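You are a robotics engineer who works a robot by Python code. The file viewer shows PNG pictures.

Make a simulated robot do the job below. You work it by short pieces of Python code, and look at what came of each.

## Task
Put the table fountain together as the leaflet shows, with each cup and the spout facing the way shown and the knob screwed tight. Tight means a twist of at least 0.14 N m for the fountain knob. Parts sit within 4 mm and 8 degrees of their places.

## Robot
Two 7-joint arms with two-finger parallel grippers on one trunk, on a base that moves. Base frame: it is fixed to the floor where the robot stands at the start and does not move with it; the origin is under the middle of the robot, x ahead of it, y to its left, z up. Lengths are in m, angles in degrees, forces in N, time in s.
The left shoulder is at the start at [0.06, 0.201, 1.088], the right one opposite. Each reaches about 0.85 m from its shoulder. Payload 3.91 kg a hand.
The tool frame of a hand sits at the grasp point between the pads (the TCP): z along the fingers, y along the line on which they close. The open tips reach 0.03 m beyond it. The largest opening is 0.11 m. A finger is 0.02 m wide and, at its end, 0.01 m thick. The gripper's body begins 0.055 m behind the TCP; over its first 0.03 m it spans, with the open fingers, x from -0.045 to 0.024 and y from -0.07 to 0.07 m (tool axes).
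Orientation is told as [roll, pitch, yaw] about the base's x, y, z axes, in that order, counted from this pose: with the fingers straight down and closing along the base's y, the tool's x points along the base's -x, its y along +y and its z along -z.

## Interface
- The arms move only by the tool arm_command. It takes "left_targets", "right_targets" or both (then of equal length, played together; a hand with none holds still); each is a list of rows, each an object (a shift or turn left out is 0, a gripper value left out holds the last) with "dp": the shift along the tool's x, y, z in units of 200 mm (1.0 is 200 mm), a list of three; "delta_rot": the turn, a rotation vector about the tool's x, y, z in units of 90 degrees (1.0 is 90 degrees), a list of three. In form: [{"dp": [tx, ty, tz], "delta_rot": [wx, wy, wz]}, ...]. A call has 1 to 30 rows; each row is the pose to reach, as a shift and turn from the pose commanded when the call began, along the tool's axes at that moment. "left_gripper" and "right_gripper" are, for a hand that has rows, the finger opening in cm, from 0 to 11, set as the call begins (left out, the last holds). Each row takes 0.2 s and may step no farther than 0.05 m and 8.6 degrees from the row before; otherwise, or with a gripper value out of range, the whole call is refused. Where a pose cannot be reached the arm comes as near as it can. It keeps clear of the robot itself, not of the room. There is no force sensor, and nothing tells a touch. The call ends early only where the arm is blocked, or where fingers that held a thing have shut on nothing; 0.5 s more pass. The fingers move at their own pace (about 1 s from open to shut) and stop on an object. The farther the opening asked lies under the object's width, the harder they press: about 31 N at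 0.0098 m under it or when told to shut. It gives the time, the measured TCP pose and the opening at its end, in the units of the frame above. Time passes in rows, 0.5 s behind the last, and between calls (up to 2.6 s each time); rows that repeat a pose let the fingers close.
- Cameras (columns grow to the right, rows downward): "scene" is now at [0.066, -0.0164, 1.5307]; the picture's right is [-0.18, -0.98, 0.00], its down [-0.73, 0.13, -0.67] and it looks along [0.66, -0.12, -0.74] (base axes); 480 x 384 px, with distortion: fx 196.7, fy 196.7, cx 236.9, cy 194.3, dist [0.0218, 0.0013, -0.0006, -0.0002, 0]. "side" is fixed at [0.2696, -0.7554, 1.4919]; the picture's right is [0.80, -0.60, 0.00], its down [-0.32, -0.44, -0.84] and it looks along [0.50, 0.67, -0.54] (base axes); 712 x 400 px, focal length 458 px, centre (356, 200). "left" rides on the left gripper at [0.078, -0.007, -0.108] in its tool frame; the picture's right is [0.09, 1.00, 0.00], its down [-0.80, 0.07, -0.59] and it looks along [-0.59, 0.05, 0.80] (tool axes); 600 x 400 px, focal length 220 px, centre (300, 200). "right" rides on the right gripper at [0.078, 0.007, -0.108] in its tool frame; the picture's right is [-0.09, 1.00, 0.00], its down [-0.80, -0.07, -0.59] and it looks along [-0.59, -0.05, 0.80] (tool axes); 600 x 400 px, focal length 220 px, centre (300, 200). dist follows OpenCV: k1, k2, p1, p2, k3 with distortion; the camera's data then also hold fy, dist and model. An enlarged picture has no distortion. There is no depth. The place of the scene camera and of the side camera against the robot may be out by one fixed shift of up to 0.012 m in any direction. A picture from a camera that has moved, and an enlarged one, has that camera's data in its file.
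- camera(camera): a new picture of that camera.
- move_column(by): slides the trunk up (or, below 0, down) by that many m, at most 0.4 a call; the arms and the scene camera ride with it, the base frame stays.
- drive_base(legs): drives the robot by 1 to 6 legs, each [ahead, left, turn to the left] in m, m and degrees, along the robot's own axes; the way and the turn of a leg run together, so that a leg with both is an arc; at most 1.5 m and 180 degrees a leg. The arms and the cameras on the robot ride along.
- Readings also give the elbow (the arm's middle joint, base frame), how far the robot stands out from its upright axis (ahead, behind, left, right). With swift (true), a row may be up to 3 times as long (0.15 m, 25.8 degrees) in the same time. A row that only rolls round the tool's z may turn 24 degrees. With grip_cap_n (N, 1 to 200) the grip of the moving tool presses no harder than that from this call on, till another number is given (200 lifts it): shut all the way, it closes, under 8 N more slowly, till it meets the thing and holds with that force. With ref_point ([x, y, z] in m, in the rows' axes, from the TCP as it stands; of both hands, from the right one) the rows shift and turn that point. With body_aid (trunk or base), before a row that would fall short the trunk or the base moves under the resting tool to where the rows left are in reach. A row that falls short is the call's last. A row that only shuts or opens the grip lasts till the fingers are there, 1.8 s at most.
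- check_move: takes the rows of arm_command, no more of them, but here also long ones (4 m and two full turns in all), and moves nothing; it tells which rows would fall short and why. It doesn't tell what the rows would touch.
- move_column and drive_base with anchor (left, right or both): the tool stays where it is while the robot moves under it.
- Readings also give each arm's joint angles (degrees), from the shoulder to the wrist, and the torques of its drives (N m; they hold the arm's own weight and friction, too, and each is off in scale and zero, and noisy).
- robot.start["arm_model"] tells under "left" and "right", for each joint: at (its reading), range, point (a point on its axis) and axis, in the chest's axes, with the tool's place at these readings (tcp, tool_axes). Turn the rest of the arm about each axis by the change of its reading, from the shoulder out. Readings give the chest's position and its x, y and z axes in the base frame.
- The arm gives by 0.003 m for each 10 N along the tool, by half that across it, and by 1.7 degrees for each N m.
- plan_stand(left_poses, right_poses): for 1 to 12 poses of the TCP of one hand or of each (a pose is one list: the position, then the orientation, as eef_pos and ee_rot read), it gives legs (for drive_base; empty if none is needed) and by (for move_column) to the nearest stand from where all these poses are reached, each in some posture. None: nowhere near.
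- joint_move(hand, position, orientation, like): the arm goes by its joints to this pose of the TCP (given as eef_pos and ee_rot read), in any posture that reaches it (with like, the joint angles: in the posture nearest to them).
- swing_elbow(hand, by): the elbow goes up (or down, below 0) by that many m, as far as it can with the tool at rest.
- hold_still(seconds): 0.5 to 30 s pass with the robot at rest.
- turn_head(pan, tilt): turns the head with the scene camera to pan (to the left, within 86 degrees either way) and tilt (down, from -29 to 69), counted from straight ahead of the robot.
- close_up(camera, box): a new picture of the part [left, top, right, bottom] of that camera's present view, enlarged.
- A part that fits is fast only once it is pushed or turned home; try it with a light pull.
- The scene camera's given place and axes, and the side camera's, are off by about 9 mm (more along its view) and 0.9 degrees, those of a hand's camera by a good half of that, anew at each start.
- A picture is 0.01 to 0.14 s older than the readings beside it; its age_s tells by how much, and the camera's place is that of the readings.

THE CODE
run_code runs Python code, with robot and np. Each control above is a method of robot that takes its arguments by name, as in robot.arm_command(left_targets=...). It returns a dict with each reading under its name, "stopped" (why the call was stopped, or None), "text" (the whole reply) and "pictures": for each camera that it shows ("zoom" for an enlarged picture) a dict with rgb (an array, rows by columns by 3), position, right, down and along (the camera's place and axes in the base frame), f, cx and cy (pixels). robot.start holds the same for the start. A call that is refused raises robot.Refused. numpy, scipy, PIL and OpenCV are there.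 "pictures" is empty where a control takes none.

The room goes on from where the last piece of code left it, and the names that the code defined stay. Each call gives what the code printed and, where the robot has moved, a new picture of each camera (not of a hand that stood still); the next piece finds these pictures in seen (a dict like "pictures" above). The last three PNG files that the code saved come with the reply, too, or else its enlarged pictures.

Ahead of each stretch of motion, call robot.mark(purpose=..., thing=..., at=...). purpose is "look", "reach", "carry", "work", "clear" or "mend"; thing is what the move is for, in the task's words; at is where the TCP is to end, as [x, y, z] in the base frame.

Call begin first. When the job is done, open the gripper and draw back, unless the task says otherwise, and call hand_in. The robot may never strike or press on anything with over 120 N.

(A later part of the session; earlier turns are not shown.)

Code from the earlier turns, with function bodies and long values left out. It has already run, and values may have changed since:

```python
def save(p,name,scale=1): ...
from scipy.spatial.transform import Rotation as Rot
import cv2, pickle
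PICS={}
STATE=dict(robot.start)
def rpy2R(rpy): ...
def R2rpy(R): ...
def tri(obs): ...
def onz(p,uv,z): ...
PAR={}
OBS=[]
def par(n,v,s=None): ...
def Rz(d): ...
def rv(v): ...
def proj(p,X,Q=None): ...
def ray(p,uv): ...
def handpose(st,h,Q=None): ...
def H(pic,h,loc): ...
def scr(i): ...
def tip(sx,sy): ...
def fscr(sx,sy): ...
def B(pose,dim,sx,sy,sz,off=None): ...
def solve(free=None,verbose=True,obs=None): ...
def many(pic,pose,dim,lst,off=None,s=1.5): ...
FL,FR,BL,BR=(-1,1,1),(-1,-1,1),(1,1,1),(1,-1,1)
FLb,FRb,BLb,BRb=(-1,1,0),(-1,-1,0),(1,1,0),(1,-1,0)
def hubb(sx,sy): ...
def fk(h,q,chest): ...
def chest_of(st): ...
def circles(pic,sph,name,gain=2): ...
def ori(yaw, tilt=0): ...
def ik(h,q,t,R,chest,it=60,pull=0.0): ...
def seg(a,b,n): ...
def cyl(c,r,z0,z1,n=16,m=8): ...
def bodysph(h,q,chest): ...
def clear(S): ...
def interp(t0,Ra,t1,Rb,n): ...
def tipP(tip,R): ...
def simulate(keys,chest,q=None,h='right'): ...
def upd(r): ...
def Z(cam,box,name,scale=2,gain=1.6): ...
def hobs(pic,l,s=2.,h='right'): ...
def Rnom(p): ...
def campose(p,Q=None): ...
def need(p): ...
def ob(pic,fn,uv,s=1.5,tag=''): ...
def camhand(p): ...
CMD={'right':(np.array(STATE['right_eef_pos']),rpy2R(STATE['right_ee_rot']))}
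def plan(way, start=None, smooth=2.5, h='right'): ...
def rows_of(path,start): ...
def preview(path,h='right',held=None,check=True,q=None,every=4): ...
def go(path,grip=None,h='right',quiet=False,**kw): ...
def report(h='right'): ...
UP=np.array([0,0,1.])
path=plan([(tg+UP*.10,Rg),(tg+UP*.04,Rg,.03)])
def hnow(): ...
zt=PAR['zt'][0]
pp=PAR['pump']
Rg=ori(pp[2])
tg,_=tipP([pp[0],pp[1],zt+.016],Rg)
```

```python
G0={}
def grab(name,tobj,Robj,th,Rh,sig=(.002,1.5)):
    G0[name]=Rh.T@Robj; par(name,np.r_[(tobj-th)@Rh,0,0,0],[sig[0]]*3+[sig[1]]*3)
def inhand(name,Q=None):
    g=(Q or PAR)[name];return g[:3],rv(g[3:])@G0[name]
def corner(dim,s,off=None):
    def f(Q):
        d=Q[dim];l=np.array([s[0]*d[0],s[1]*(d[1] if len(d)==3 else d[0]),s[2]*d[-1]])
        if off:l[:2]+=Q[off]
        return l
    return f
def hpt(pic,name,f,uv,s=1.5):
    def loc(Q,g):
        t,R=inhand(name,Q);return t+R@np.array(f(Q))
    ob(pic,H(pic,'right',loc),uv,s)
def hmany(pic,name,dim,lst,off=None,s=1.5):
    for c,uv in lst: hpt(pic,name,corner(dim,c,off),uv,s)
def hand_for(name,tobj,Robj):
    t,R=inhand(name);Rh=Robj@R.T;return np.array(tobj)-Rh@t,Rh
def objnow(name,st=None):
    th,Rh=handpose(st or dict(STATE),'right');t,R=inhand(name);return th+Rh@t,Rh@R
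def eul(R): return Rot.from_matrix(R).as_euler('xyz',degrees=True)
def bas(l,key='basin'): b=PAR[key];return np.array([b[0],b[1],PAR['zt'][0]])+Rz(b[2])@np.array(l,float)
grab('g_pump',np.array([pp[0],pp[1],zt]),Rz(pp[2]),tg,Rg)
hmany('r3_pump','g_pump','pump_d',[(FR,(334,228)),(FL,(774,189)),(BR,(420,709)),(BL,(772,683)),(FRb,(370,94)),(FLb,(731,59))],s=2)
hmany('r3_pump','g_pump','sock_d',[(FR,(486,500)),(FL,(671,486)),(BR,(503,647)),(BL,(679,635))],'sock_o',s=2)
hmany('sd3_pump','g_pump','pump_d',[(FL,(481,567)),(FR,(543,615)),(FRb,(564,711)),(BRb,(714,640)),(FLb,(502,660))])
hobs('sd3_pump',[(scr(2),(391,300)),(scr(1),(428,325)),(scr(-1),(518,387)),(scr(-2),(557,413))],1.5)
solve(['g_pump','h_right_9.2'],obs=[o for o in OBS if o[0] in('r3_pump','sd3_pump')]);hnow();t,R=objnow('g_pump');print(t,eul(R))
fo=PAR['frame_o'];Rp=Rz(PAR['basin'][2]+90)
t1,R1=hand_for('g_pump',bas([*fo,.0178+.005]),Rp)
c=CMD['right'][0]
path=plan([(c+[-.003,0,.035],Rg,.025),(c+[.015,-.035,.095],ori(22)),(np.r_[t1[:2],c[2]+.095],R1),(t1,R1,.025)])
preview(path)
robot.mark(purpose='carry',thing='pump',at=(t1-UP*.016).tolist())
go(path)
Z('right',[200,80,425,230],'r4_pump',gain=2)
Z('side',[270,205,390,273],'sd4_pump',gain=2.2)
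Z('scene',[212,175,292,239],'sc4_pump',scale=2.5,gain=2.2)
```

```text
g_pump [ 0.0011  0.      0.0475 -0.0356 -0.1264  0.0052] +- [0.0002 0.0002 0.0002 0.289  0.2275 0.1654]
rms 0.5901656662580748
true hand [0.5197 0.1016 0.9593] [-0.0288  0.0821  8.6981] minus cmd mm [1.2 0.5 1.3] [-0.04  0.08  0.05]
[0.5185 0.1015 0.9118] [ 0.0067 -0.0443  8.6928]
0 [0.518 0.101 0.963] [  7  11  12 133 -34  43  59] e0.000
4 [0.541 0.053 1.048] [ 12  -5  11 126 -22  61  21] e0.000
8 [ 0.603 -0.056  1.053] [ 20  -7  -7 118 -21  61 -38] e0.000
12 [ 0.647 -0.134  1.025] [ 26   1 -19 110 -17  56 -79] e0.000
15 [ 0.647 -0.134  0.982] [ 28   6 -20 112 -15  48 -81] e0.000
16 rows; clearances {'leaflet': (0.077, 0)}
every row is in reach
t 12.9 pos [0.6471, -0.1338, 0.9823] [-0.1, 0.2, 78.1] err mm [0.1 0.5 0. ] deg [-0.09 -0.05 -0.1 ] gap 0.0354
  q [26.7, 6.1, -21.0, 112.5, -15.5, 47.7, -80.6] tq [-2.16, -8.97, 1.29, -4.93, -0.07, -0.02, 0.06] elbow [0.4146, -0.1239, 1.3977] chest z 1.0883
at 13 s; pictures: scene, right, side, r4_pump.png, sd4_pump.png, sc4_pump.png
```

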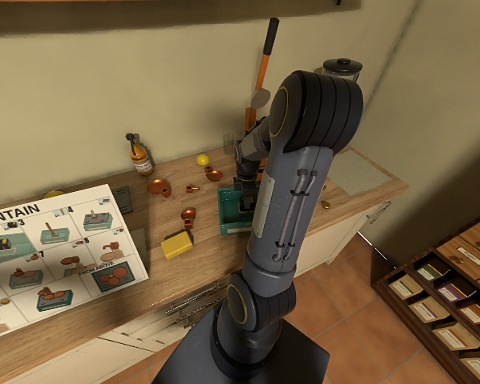

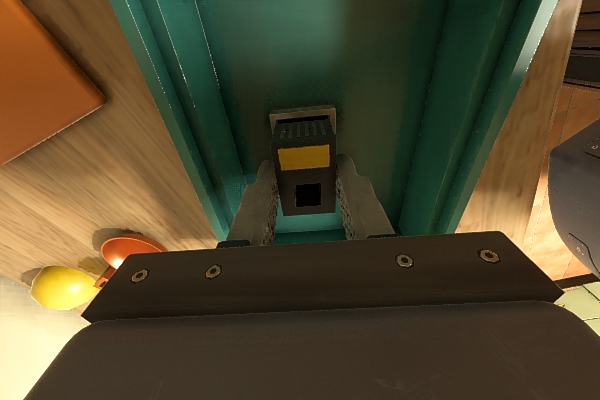

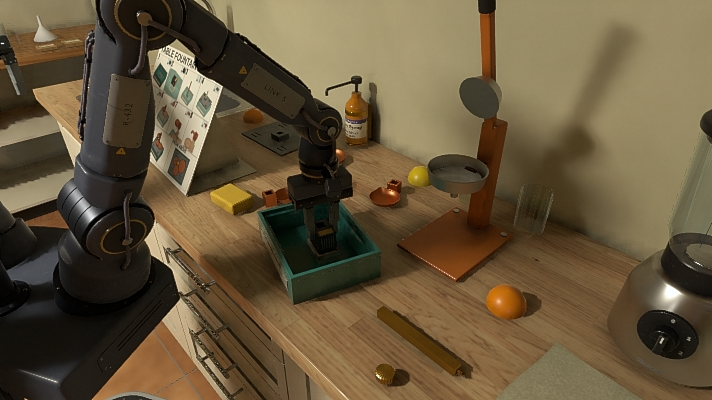

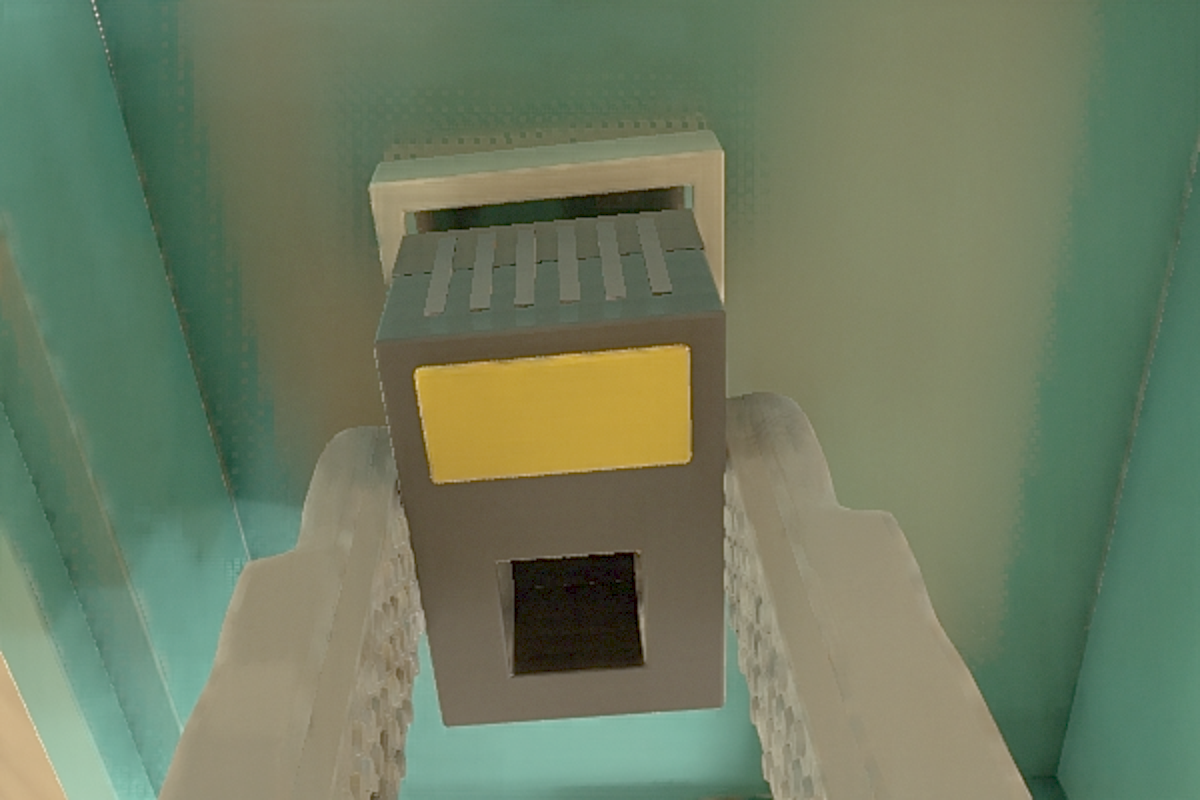

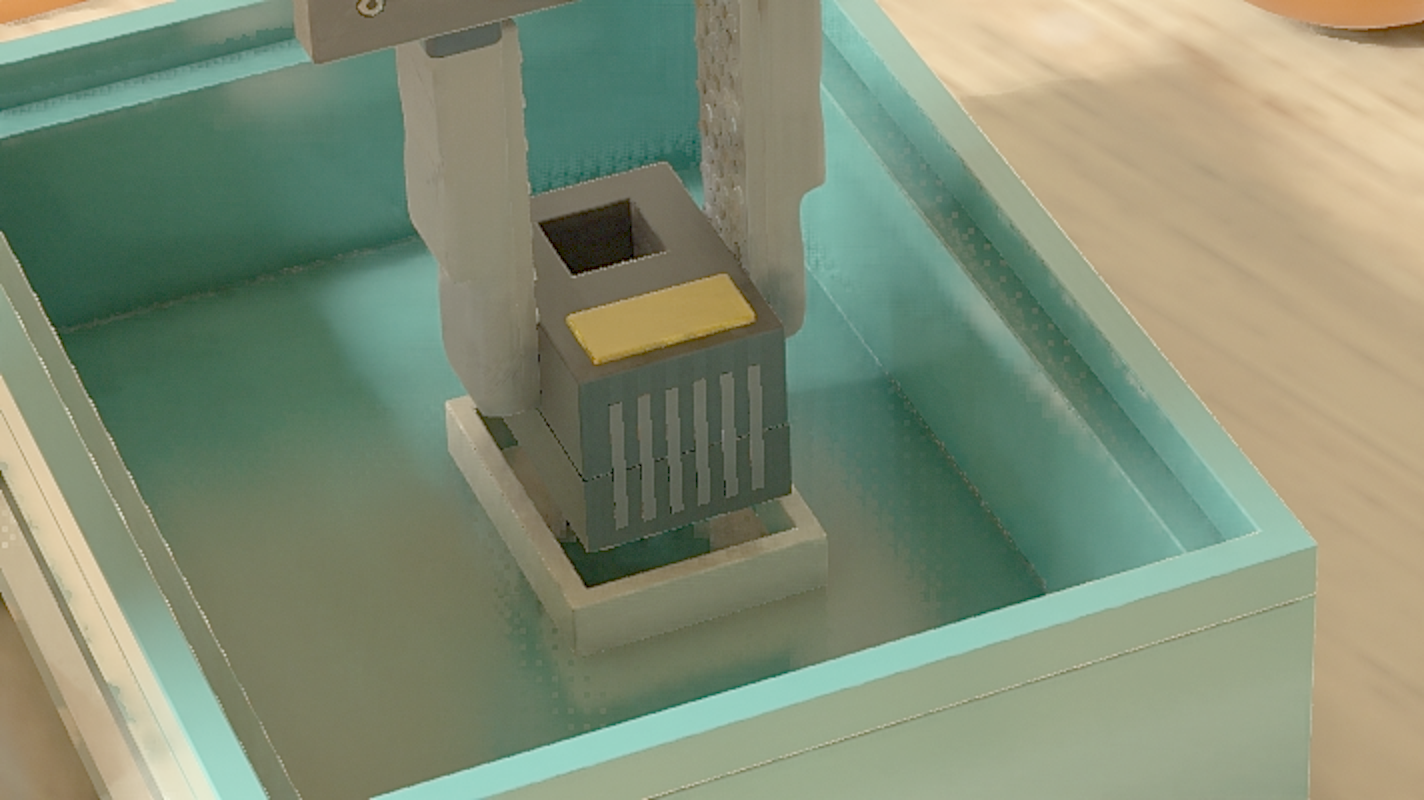

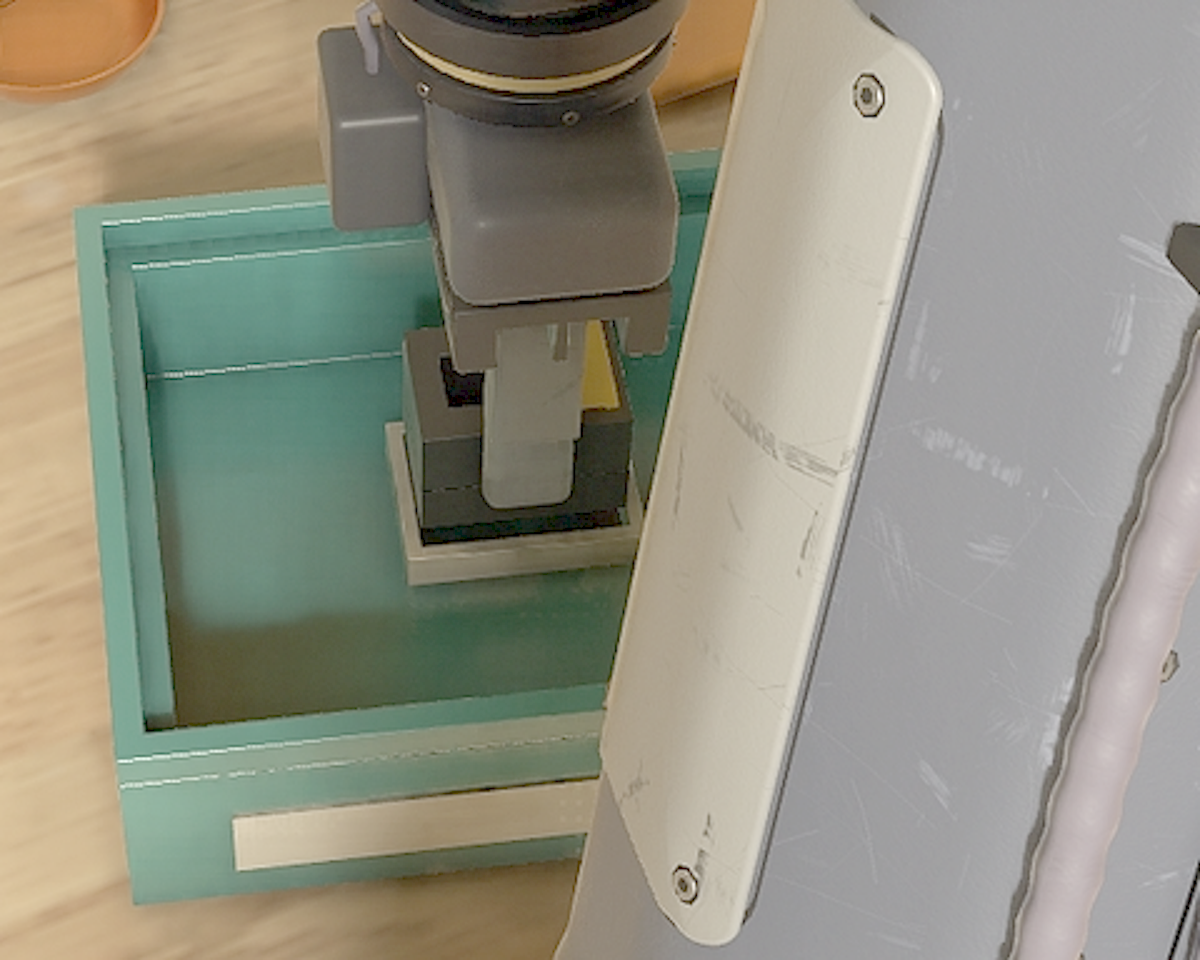

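```python
hmany('r4_pump','g_pump','pump_d',[(FR,(374,343)),(FL,(726,311)),(BR,(443,727)),(BL,(724,707)),(FRb,(403,236)),(FLb,(691,208))])
many('r4_pump','basin','frame_d',[(BR,(369,184)),(FR,(724,151))],'frame_o')
many('r4_pump','basin','frame_i',[(BR,(403,211)),(FR,(693,184))],'frame_o')
hmany('sd4_pump','g_pump','pump_d',[(FL,(579,384)),(FR,(784,328)),(BR,(667,162)),(FLb,(587,552)),(FRb,(790,494))],s=2)
hmany('sd4_pump','g_pump','sock_d',[(FL,(572,276)),(FR,(668,251)),(BR,(631,198)),(BL,(537,223))],'sock_o',s=2)
many('sd4_pump','basin','frame_d',[(FL,(446,402)),(FR,(573,607)),(BR,(828,535))],'frame_o',s=2)
many('sd4_pump','basin','frame_i',[(FR,(586,587)),(BR,(797,527))],'frame_o',s=2)
many('sd4_pump','basin','basin_d',[(BR,(1317,544))],s=2)
hmany('sc4_pump','g_pump','pump_d',[(BL,(421,443)),(BR,(403,331)),(FL,(632,424)),(BLb,(423,529))],s=2)
many('sc4_pump','basin','frame_d',[(FL,(406,560)),(BL,(386,423))],'frame_o',s=2)
many('sc4_pump','basin','frame_i',[(FL,(420,546))],'frame_o',s=2)
many('sc4_pump','basin','basin_d',[(FL,(117,762)),(BL,(75,208)),(FLb,(133,905))],s=2)
par('floor',[.008]);
def fl(sx,sy): return lambda Q: np.array([*Q['basin'][:2],Q['zt'][0]])+Rz(Q['basin'][2])@np.array([Q['frame_o'][0]+sx*Q['frame_d'][0],Q['frame_o'][1]+sy*Q['frame_d'][1],Q['floor'][0]])
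ob('r4_pump',fl(1,-1),(378,163));ob('r4_pump',fl(-1,-1),(712,129));ob('sd4_pump',fl(-1,-1),(577,654),2);ob('r_basin',fl(-1,-1),(454,420));ob('r_basin',fl(-1,1),(691,440))
solve(verbose=False);hnow()
def inbasin(t,R,key='basin'):
    b=PAR[key];return Rz(-b[2])@(t-bas([0,0,0],key)),eul(Rz(-b[2])@R)
print(*inbasin(*objnow('g_pump')),'frame',PAR['frame_o'],PAR['floor'],PAR['frame_i'],PAR['pump_d'],PAR['basin'],PAR['zt'])
```

```text
rms 0.57480479827136
  bad l_pump [302. 337.] [-7.421  -0.0895]
  bad sc_leafR [569. 341.] [-1.5478 -5.4871]
true hand [ 0.6472 -0.1336  0.9829] [-0.1009  0.2064 78.0961] minus cmd mm [0.2 0.7 0.6] [-0.09 -0.05 -0.1 ]
[0.0163 0.0045 0.0236] [-0.1112  0.1205 89.8824] frame [0.016  0.0041] [0.0076] [0.0185 0.0265 0.0177] [0.0257 0.0178 0.0343] [  0.6301  -0.136  -11.834 ] [0.9121]
at 13 s; pictures: none, as the robot has not moved
```

```python
CMD['right']=hnow();fo=PAR['frame_o'];Rp=Rz(PAR['basin'][2]+90);fz=PAR['floor'][0]
def force(ref,st=None,h='right'):
    st=st or STATE;t,R,pts,axs=fk(h,st[h+'_joint angles'],chest_of(st));J=np.cross(axs,t-pts)
    d=np.array(st[h+'_joint torques'])-np.array(ref[h+'_joint torques']);w=1/np.array([.3,.3,.2,.2,.05,.05,.04])
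    return -np.linalg.lstsq(J*w[:,None],d*w,rcond=None)[0].round(1)
ref=dict(STATE)
a=hand_for('g_pump',bas([*fo,.020]),Rp);b=hand_for('g_pump',bas([*fo,fz-.002]),Rp)
robot.mark(purpose='work',thing='pump',at=b[0].tolist())
go(plan([(*a,.004),(*b,.005)],smooth=1.5));print('force on hand',force(ref))
Z('right',[200,80,425,230],'r5_pump',gain=2)
Z('side',[270,205,390,273],'sd5_pump',gain=2.2)
```

```text
true hand [ 0.6472 -0.1336  0.9829] [-0.1009  0.2064 78.0961] minus cmd mm [0.2 0.7 0.6] [-0.09 -0.05 -0.1 ]
t 14.3 pos [0.6477, -0.1357, 0.9675] [-0.1, 0.1, 78.2] err mm [ 0.9 -1.6  2.6] deg [-0.04 -0.1  -0.01] gap 0.0354
  q [27.7, 8.3, -21.4, 113.3, -14.6, 44.6, -81.8] tq [-1.62, -7.38, 0.63, -3.24, -0.26, 0.07, 0.08] elbow [0.4297, -0.1216, 1.3955] chest z 1.0884
force on hand [0.6 1.  6.3]
at 14 s; pictures: scene, right, side, r5_pump.png, sd5_pump.png
```

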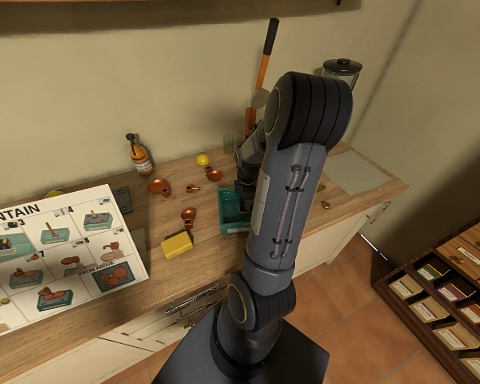

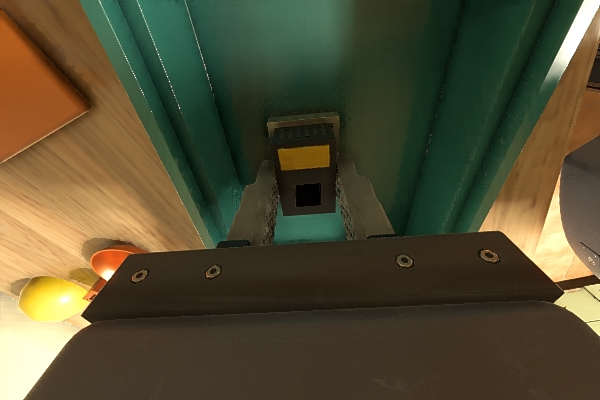

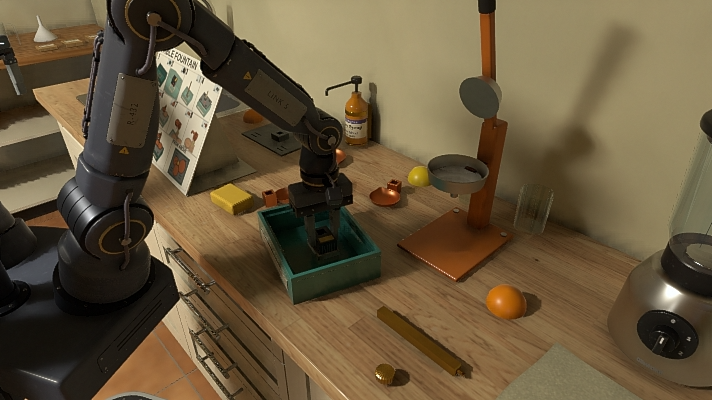

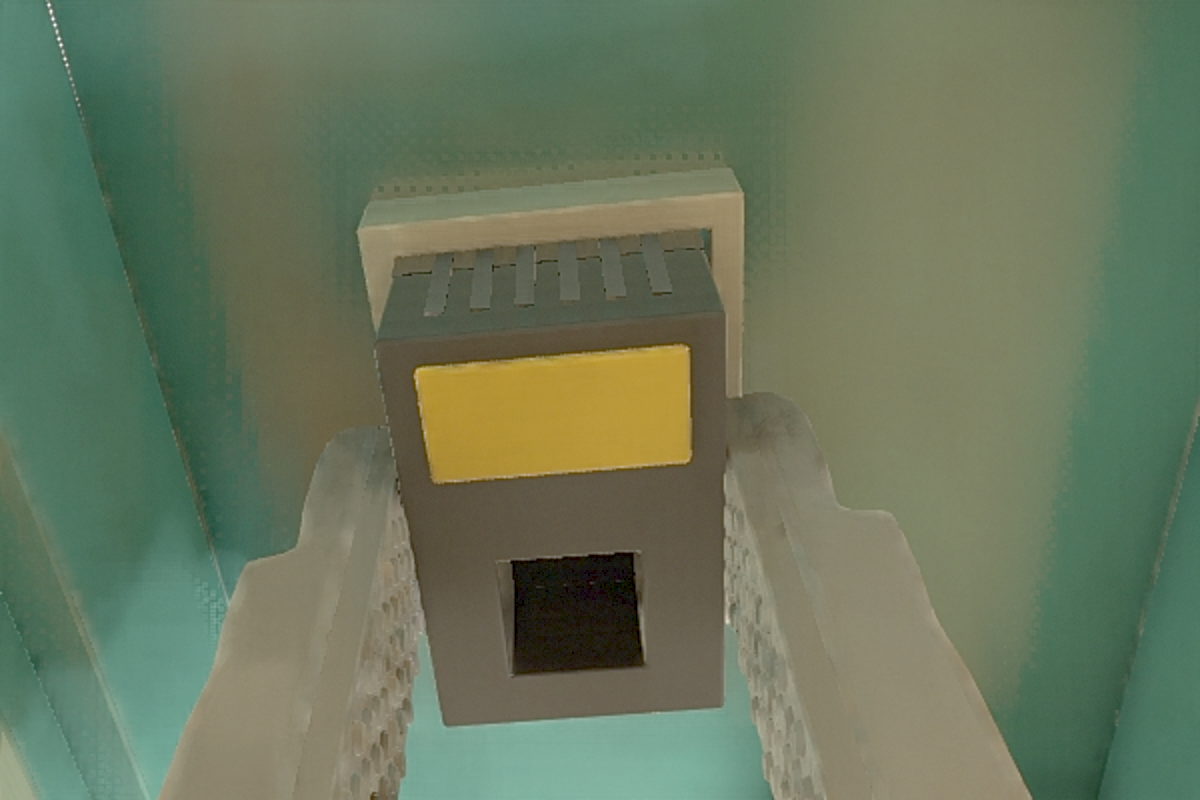

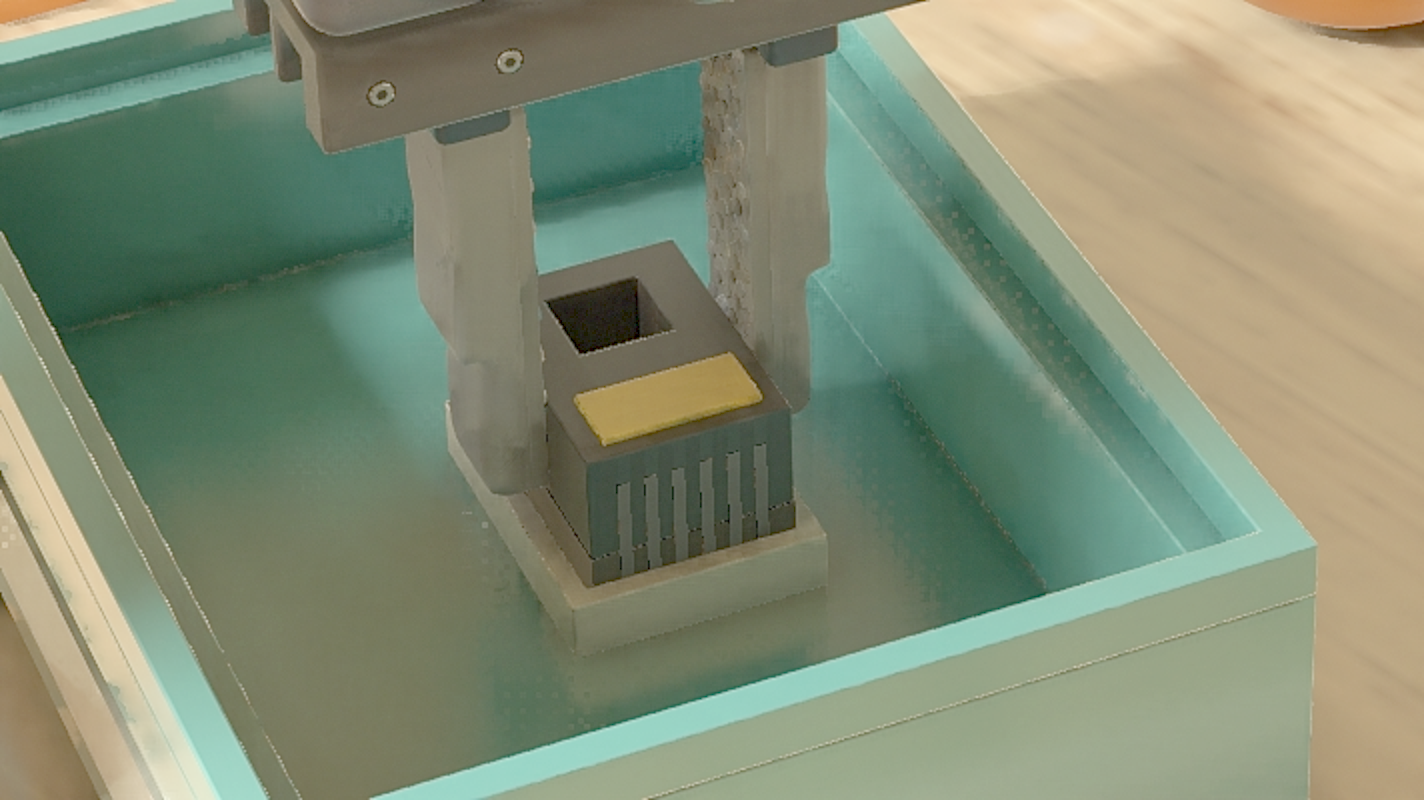

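```python
def local(pics,extra=[]):
    c=PICS[pics[0]]['state']['clock'];fr=['h_right_%.1f'%c]+[k for k in ['n_scene1_%.1f'%c] if k in PAR]+extra
    solve(fr,obs=[o for o in OBS if o[0] in pics])
many('r5_pump','basin','frame_d',[(BR,(358,229)),(FR,(744,192))],'frame_o')
many('r5_pump','basin','frame_i',[(BR,(393,258)),(FR,(711,228))],'frame_o')
hmany('sd5_pump','g_pump','pump_d',[(FL,(586,464)),(FR,(791,406)),(BR,(674,239))],s=2)
hmany('sd5_pump','g_pump','sock_d',[(FL,(580,354)),(FR,(676,329)),(BR,(637,277)),(BL,(544,301))],'sock_o',s=2)
hobs('sd5_pump',[(scr(2),(381,94)),(scr(1),(510,62))])
local(['r5_pump','sd5_pump']);hnow();print(*inbasin(*objnow('g_pump')))
def shift(a,b,box,m=60):
    A=cv2.cvtColor(PICS[a]['rgb'],cv2.COLOR_RGB2GRAY).astype(np.float32)**.5;Bm=cv2.cvtColor(PICS[b]['rgb'],cv2.COLOR_RGB2GRAY).astype(np.float32)**.5
    l,t,r,bt=box;l0=max(0,l-m);t0=max(0,t-m);c=cv2.matchTemplate(Bm[t0:bt+m,l0:r+m],A[t:bt,l:r],cv2.TM_CCOEFF_NORMED)
    y,x=np.unravel_index(c.argmax(),c.shape);dx=dy=0
    if 0<x<c.shape[1]-1: dx=.5*(c[y,x-1]-c[y,x+1])/(c[y,x-1]-2*c[y,x]+c[y,x+1])
    if 0<y<c.shape[0]-1: dy=.5*(c[y-1,x]-c[y+1,x])/(c[y-1,x]-2*c[y,x]+c[y+1,x])
    return np.array([x+dx+l0-l,y+dy+t0-t,c.max()]).round(2)
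t,R=CMD['right']
go([(t-UP*.0025,R),(t-UP*.005,R)]);print('force',force(ref))
Z('side',[270,205,390,273],'sd6_pump',gain=2.2);print('pump px',shift('sd5_pump','sd6_pump',(565,330,780,520)))
go([(t-UP*.001,R),(t+UP*.002,R),(t+UP*.0035,R)]);print('force',force(ref))
Z('side',[270,205,390,273],'sd7_pump',gain=2.2);print('pump px',shift('sd5_pump','sd7_pump',(565,330,780,520)),'basin px',shift('sd5_pump','sd7_pump',(1180,470,1340,620)))
```

```text
rms 0.5626250518917766
true hand [ 0.6473 -0.1345  0.9674] [-0.1375  0.1648 78.1337] minus cmd mm [ 0.5 -0.5  2.6] [-0.11 -0.13 -0.08]
[0.0166 0.0036 0.0082] [-0.1477  0.0788 89.9201]
t 14.9 pos [0.6477, -0.1356, 0.9675] [-0.2, 0.1, 78.2] err mm [ 0.9 -1.5  7.6] deg [-0.06 -0.2  -0.01] gap 0.0354
  q [27.7, 8.5, -21.3, 113.1, -14.6, 44.5, -81.8] tq [-1.39, -2.99, 0.96, -1.28, 0.19, -0.44, 0.09] elbow [0.4274, -0.1222, 1.3932] chest z 1.0875
force [-2.2 -1.5 20.1]
pump px [-0.15  0.07  0.99]
t 16.0 pos [0.6471, -0.1358, 0.9683] [0.1, 0.3, 78.1] err mm [ 0.3 -1.7 -0.1] deg [-0.19  0.13 -0.11] gap 0.0354
  q [27.5, 8.1, -21.3, 113.1, -14.9, 45.3, -81.4] tq [-2.24, -10.25, 1.28, -4.85, -0.14, -0.2, 0.05] elbow [0.4246, -0.1211, 1.3955] chest z 1.0878
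force [-0.6  0.4 -1. ]
pump px [ -0.71 -10.18   0.98] basin px [-0.   -0.02  1.  ]
at 16 s; pictures: scene, side, sd6_pump.png, sd7_pump.png
```

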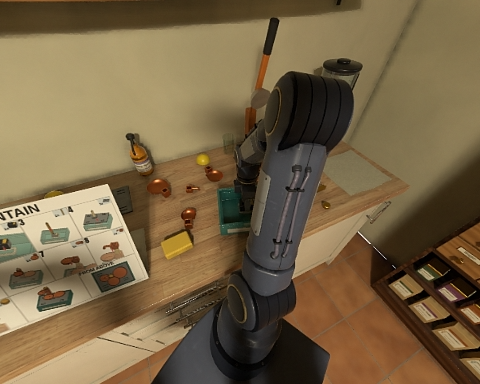

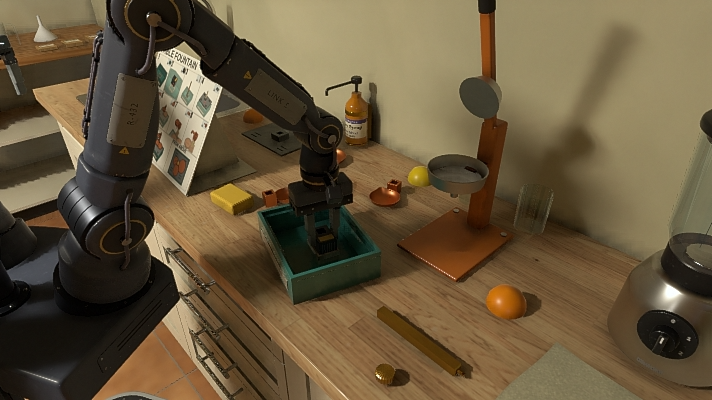

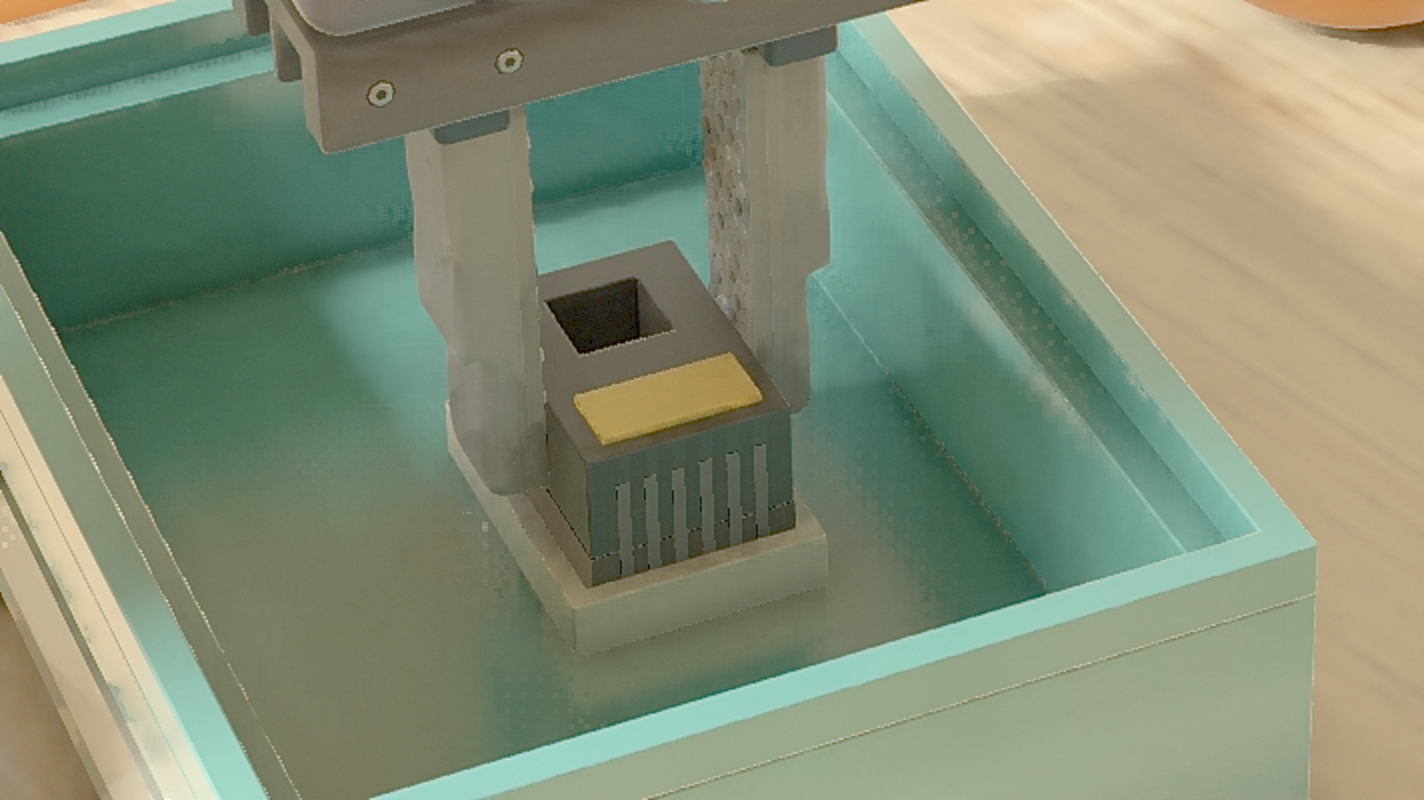

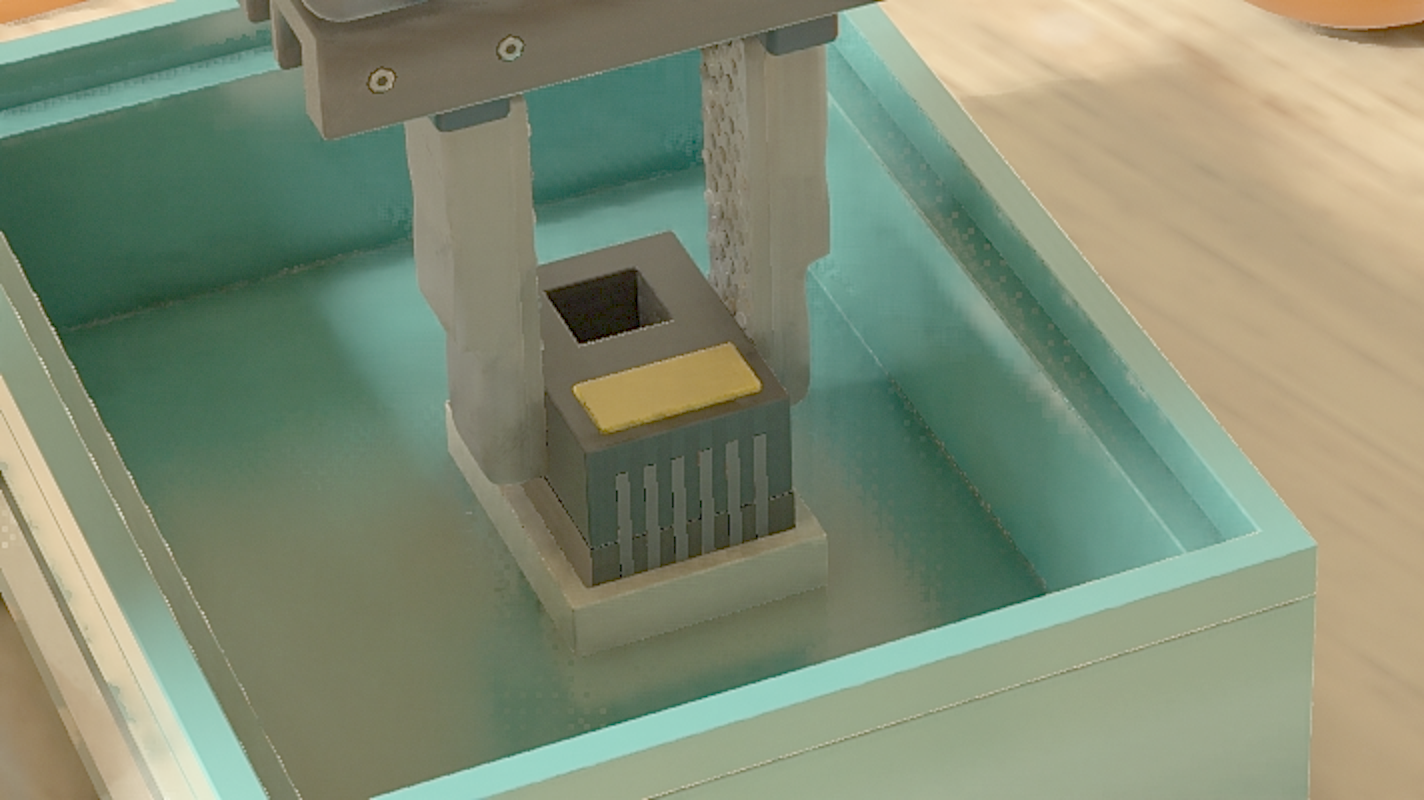

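```python
d=Rz(PAR['basin'][2])@np.array([-.0005,.0004,0])
go([(t+d+UP*.001,R),(t+d-UP*.001,R)]);print(force(ref))
tc=t+d+UP*.0
robot.mark(purpose='clear',thing='pump',at=(tc+UP*.08).tolist())
go([(t+d+UP*.0012,R)],grip=4.6)
zt=PAR['zt'][0]
cs=np.array([onz('sd_riser',uv,zt+.0158) for uv in [(317,127),(371,88),(1009,563),(955,614)]])
ax=(cs[2]+cs[3]-cs[0]-cs[1]);ax/=np.linalg.norm(ax);ryaw=np.degrees(np.arctan2(ax[1],ax[0]));rb=(cs[0]+cs[1])/2-ax*.0015;rb[2]=zt+.0079;print(rb,ryaw)
Rr=ori(ryaw,30);tr,_=tipP(np.r_[(rb+ax*.098)[:2],zt+.0072],Rr)
path=plan([(tc+UP*.05,R,.025),(tc+[0,-.04,.10],ori(55,3)),(tr+[0,.03,.08],ori(-70,27)),(tr+UP*.028,Rr,.025)])
q=preview(path)
sock=bas([fo[0],fo[1]+.01,.0423]);Ri=ori(PAR['basin'][2]-90,-60);ti,_=tipP(sock+UP*(.098+.005),Ri)
p2=plan([(tr+UP*.05,Rr),(tr+[0,.08,.17],ori(-88,5)),(ti+UP*.06,Ri),(ti,Ri)],start=(tr,Rr));preview(p2,q=q,check=False)
```

```text
t 16.6 pos [0.6474, -0.135, 0.9685] [-0.2, 0.0, 78.1] err mm [ 1.  -1.4  4.6] deg [ 0.04 -0.22 -0.11] gap 0.0354
  q [27.7, 8.2, -21.3, 113.3, -14.7, 44.6, -81.7] tq [-1.13, -7.46, 0.7, -3.58, -0.01, -0.13, -0.03] elbow [0.4279, -0.1226, 1.395] chest z 1.088
[-0.4  0.1  6.6]
t 17.3 pos [0.6469, -0.1354, 0.9658] [0.0, 0.2, 78.2] err mm [ 0.5 -1.8 -0.3] deg [-0.11  0.01 -0.01] gap 0.0456
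  q [27.8, 8.4, -21.3, 113.2, -14.5, 44.8, -81.9] tq [-1.94, -9.67, 0.86, -4.2, -0.09, 0.02, 0.04] elbow [0.4239, -0.1217, 1.3922] chest z 1.0878
[ 0.6298 -0.3317  0.92  ] -83.85392057118004
0 [ 0.646 -0.134  0.971] [ 27   8 -21 113 -15  45 -81] e0.000
4 [ 0.646 -0.157  1.044] [ 25   0 -21 106 -18  61 -68] e0.000
8 [ 0.646 -0.215  1.058] [ 31   4 -27  96 -12  70 -51] e0.000
12 [ 0.645 -0.275  1.048] [ 40  14 -34  84  -1  80 -39] e0.000
16 [ 0.643 -0.335  1.038] [ 52  26 -39  69  13  91 -24] e0.000
20 [ 0.642 -0.395  1.028] [ 66  37 -42  51  28 104  -2] e0.000
24 [ 0.642 -0.441  0.978] [ 79  49 -40  38  42 108  16] e0.000
25 [ 0.642 -0.444  0.973] [ 80  49 -39  38  42 108  17] e0.000
26 rows; clearances {'press': (0.077, 12), 'orange': (0.066, 25)}
every row is in reach
0 [ 0.642 -0.444  0.953] [ 80  51 -39  38  43 106  17] e0.000
4 [ 0.642 -0.394  1.07 ] [ 57  27 -49  62  29  93  22] e0.000
8 [ 0.645 -0.286  1.12 ] [  8  -2 -49  91 -28  72  77] e0.000
12 [ 0.651 -0.164  1.128] [ -5   5 -30 102 -55  90 124] e0.000
16 [ 0.654 -0.1    1.08 ] [ -8  24 -28 103 -55  94 143] e0.000
17 [ 0.654 -0.1    1.072] [ -7  25 -28 104 -55  93 143] e0.000
18 rows; clearances {'orange': (0.056, 0)}
at 17 s; pictures: scene, right, side
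```

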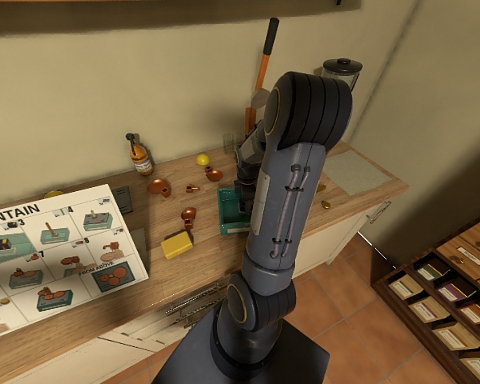

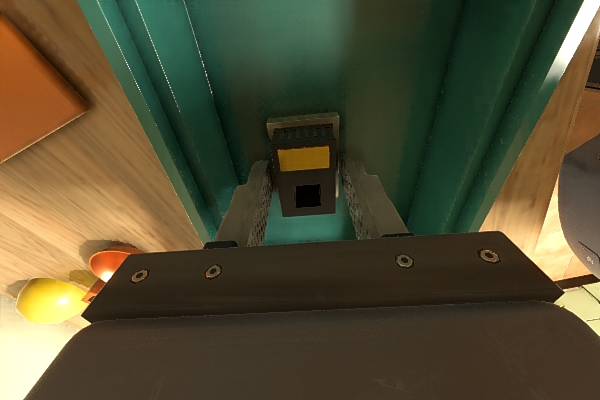

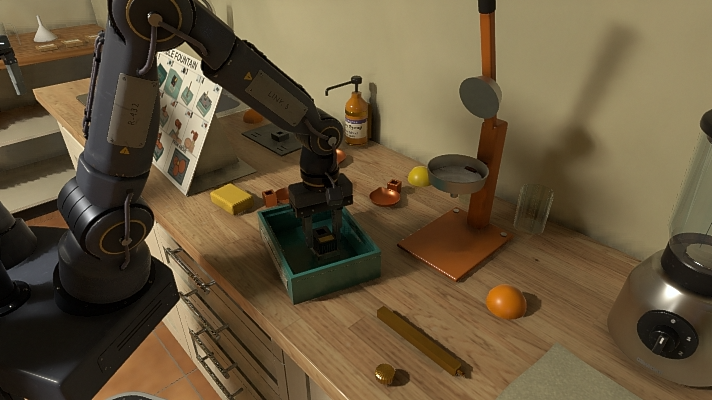

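```python
robot.mark(purpose='reach',thing='riser',at=tr.tolist())
go(path)
Z('right',[150,30,465,240],'r8_ris',gain=1.8)
Z('side',[340,295,510,392],'sd8_ris',gain=2)
Z('scene',[212,175,292,239],'sc8_pump',scale=2.5,gain=2.2)
```

```text
t 23.6 pos [0.6422, -0.444, 0.9721] [-0.2, 30.1, -84.1] err mm [ 0.3  0.1 -1.2] deg [ 0.08  0.18 -0.15] gap 0.0456
  q [80.6, 49.5, -37.1, 36.5, 41.0, 108.4, 18.5] tq [-0.52, -21.83, -2.06, -4.55, 0.02, 0.44, 0.0] elbow [0.5303, -0.2663, 1.2071] chest z 1.0875
at 24 s; pictures: scene, right, side, r8_ris.png, sd8_ris.png, sc8_pump.png
```

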